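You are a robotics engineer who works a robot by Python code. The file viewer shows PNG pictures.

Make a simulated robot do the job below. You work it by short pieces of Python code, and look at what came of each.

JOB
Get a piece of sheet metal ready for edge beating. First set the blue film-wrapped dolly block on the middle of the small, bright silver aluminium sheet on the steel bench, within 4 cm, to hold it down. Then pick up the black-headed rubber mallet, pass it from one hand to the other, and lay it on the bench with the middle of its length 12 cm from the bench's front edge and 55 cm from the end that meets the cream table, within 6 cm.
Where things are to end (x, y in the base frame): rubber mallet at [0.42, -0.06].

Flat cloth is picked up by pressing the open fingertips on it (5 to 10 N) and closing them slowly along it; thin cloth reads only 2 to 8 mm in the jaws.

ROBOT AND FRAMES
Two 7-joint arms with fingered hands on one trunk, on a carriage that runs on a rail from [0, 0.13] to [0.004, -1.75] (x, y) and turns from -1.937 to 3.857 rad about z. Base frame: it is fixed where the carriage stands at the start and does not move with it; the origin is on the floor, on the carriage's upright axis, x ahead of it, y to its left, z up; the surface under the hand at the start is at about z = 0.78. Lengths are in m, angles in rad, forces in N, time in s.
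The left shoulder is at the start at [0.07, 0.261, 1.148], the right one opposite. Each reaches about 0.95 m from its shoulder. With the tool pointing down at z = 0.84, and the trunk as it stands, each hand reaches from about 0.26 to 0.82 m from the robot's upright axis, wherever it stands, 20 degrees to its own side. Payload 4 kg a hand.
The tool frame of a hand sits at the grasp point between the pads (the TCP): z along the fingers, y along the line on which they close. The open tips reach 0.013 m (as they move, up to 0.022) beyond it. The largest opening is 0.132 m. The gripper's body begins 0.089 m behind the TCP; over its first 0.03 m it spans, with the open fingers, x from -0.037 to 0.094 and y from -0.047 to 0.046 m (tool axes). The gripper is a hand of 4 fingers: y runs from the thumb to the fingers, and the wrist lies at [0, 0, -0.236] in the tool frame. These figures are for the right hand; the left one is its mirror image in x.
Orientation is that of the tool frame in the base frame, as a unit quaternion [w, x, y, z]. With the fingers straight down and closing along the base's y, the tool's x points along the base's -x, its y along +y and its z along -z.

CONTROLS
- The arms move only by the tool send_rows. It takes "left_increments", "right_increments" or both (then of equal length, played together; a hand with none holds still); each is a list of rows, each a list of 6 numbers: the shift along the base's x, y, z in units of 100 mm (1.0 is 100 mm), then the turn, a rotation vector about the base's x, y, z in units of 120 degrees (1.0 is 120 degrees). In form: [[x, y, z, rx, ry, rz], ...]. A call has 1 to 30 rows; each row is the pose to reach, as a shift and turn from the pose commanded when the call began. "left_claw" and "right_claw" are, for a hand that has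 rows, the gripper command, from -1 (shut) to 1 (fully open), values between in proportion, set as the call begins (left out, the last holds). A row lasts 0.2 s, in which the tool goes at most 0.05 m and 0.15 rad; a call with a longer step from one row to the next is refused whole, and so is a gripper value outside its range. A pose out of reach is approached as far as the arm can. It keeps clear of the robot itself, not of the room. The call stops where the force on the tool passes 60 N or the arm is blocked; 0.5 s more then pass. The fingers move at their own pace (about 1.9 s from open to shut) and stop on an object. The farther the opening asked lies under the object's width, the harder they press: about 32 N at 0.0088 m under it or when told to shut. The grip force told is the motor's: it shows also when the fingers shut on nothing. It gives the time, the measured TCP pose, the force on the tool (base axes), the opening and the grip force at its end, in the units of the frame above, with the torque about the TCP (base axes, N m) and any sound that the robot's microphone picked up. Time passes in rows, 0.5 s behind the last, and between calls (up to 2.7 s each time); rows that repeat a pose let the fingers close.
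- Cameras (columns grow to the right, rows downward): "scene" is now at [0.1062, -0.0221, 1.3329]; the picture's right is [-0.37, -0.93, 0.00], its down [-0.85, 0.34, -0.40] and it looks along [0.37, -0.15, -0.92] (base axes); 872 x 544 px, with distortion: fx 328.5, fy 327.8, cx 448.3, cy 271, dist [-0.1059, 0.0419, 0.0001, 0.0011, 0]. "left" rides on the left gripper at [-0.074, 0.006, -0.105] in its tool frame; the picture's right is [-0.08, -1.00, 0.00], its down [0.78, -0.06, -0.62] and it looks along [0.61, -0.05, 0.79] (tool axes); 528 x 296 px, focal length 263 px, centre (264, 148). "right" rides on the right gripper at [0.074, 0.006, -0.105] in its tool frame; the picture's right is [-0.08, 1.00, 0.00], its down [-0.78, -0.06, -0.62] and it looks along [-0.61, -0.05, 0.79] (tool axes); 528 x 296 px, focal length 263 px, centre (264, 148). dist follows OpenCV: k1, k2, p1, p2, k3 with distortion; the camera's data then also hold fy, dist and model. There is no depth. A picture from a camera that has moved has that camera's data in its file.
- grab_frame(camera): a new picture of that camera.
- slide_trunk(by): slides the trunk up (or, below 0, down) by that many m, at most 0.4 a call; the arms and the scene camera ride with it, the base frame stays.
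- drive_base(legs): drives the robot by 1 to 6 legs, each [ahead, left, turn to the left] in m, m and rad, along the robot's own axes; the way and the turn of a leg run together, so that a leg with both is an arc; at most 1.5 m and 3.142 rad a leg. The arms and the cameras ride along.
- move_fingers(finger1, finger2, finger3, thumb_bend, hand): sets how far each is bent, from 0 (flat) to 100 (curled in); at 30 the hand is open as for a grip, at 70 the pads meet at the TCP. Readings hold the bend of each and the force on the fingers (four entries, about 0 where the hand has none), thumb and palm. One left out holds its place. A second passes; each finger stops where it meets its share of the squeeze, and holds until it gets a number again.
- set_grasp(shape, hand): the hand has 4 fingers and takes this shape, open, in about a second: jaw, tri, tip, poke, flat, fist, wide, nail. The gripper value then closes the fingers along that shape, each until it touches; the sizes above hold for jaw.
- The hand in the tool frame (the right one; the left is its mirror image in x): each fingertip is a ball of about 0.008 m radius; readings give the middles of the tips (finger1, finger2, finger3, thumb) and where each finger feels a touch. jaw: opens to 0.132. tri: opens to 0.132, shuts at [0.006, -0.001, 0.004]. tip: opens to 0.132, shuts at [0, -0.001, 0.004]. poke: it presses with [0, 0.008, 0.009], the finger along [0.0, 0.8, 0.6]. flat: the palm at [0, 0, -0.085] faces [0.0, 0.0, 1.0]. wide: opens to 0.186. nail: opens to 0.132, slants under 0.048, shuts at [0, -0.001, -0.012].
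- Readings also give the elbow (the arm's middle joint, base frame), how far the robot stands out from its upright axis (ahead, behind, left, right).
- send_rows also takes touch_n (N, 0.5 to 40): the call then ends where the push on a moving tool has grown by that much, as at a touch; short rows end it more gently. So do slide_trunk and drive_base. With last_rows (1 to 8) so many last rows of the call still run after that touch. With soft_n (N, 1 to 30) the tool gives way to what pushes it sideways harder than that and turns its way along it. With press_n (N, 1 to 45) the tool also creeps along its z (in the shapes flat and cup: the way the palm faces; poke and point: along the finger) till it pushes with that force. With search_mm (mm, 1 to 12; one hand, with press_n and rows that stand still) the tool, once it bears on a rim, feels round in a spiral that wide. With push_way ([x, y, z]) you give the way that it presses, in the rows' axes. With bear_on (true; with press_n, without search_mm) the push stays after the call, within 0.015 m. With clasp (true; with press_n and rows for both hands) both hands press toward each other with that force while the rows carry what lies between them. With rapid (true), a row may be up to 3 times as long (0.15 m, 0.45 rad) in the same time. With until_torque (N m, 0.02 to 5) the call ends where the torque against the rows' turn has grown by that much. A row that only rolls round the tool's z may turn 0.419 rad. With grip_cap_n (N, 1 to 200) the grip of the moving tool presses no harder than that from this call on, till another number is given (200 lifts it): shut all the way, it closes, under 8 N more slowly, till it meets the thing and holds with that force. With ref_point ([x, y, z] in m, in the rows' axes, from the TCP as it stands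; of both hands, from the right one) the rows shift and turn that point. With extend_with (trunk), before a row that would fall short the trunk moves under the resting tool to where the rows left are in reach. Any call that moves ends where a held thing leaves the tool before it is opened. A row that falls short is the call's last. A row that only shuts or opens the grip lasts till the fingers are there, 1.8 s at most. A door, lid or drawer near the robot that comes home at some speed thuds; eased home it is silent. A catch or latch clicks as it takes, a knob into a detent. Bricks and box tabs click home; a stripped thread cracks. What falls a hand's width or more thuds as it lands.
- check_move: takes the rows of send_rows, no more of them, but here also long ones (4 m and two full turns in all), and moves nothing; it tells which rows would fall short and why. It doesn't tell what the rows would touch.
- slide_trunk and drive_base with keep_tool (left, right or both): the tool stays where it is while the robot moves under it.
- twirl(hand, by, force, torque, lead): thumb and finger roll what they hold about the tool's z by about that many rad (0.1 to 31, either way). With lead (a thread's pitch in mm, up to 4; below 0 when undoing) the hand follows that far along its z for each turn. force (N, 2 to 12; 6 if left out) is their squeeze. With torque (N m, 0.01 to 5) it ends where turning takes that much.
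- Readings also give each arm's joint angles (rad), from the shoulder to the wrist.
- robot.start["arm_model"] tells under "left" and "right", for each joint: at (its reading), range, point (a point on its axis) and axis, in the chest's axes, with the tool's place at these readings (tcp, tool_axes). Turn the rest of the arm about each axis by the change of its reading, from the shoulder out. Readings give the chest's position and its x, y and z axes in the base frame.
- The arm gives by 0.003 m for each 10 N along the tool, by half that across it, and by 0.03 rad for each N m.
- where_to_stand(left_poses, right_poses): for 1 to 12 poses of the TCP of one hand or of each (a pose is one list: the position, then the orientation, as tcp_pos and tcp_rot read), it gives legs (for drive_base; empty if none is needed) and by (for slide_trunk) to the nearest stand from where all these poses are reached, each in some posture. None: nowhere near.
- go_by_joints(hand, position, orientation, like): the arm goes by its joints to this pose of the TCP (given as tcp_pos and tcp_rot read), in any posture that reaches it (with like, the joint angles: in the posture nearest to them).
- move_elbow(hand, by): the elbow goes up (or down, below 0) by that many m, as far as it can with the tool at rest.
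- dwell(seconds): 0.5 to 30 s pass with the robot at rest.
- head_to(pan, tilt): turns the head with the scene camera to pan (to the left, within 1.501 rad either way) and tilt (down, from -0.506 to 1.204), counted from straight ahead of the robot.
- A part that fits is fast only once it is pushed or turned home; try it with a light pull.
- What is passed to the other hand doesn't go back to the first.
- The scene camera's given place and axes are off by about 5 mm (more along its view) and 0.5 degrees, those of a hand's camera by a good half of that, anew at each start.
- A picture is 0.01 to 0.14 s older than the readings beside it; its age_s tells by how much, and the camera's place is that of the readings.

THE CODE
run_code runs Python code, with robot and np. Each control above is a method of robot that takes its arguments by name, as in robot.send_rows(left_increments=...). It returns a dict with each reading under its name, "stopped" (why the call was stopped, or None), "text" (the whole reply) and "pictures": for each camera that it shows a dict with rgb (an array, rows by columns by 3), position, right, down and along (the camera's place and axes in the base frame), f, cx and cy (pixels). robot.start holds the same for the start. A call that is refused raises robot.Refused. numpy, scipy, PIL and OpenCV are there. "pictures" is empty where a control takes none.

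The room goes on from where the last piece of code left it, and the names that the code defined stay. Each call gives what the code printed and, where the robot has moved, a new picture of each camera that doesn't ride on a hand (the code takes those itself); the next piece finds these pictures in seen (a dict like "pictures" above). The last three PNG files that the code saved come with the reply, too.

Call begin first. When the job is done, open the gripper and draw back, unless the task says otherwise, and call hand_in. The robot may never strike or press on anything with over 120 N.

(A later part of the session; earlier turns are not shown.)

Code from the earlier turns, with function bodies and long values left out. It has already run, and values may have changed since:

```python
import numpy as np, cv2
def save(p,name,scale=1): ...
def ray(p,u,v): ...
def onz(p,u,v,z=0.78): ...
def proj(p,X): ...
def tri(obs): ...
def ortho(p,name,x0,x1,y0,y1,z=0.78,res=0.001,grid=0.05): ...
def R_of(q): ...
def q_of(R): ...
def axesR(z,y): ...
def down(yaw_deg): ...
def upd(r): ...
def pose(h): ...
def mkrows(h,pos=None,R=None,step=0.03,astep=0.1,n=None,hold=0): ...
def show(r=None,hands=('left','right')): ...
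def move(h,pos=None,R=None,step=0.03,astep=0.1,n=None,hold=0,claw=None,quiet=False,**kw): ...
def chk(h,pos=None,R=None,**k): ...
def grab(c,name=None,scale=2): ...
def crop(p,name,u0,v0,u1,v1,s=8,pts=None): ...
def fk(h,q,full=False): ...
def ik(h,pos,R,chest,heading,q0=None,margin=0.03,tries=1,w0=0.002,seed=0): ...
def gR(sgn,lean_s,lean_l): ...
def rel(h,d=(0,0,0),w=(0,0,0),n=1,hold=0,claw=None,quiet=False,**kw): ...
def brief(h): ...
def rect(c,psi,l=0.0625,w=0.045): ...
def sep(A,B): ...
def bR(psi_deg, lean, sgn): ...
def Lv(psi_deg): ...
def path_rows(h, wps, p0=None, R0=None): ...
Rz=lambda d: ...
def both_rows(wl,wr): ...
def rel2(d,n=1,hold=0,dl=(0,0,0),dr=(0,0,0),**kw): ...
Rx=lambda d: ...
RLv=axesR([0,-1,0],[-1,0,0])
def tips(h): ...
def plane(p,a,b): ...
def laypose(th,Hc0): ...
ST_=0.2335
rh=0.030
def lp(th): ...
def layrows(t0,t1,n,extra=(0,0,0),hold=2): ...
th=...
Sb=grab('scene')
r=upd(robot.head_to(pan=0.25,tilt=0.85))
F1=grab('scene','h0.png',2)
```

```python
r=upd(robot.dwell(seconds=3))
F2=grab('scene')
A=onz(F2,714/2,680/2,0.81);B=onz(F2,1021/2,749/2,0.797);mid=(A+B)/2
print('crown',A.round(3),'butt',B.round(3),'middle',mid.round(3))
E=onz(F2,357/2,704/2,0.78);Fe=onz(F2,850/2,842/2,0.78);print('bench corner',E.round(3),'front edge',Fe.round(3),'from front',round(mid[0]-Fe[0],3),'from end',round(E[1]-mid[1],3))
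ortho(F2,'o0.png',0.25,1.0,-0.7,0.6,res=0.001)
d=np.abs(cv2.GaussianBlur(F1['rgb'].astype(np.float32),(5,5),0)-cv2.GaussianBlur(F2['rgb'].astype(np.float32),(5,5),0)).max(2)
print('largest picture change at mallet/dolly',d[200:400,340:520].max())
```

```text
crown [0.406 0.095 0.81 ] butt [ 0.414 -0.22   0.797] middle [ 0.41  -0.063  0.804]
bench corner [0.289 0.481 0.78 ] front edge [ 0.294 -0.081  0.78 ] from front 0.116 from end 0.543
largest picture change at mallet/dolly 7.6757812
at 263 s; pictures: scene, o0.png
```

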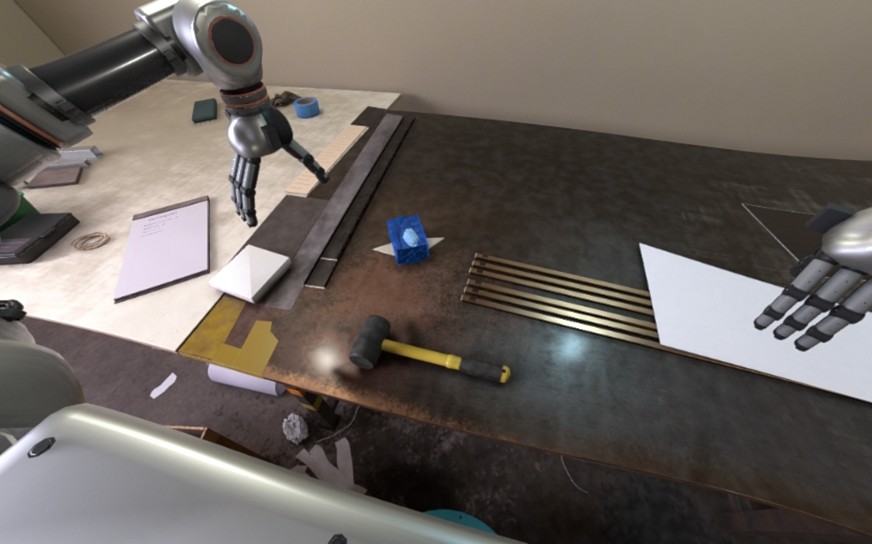

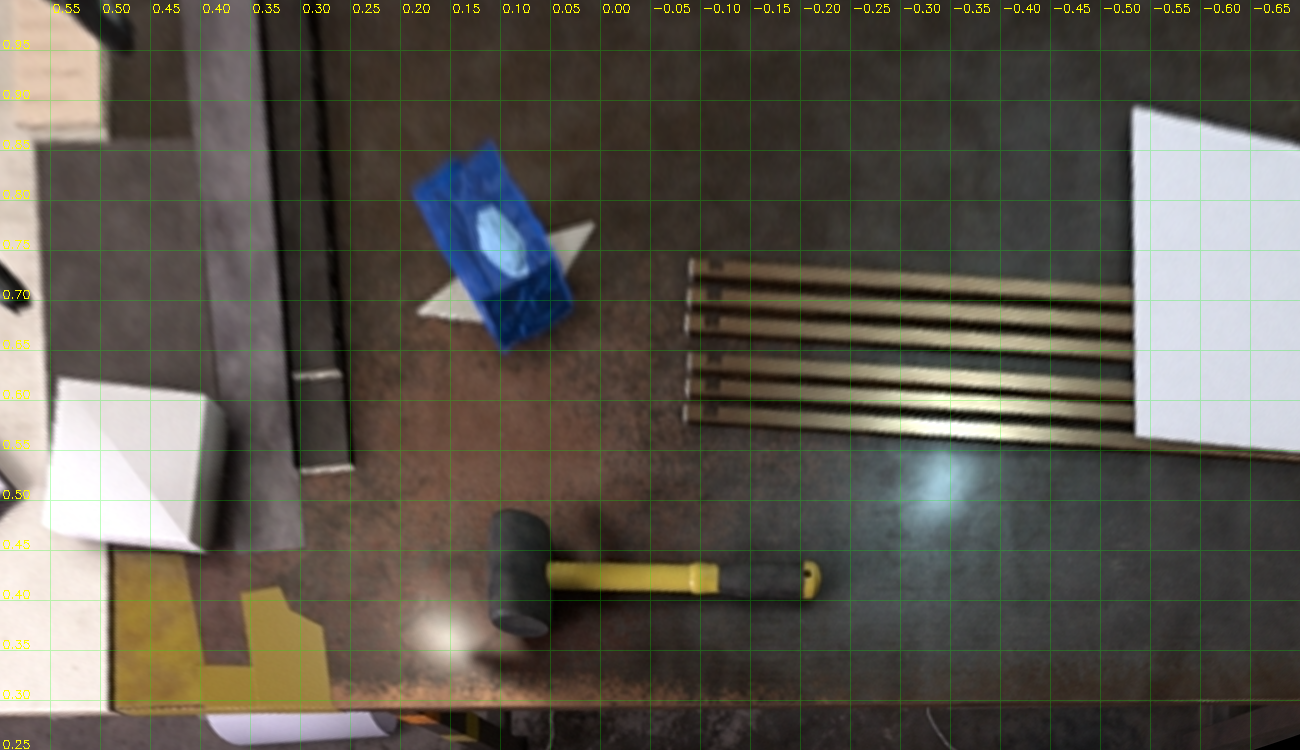

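Request:
hand_in()

```text
Handed in.
```

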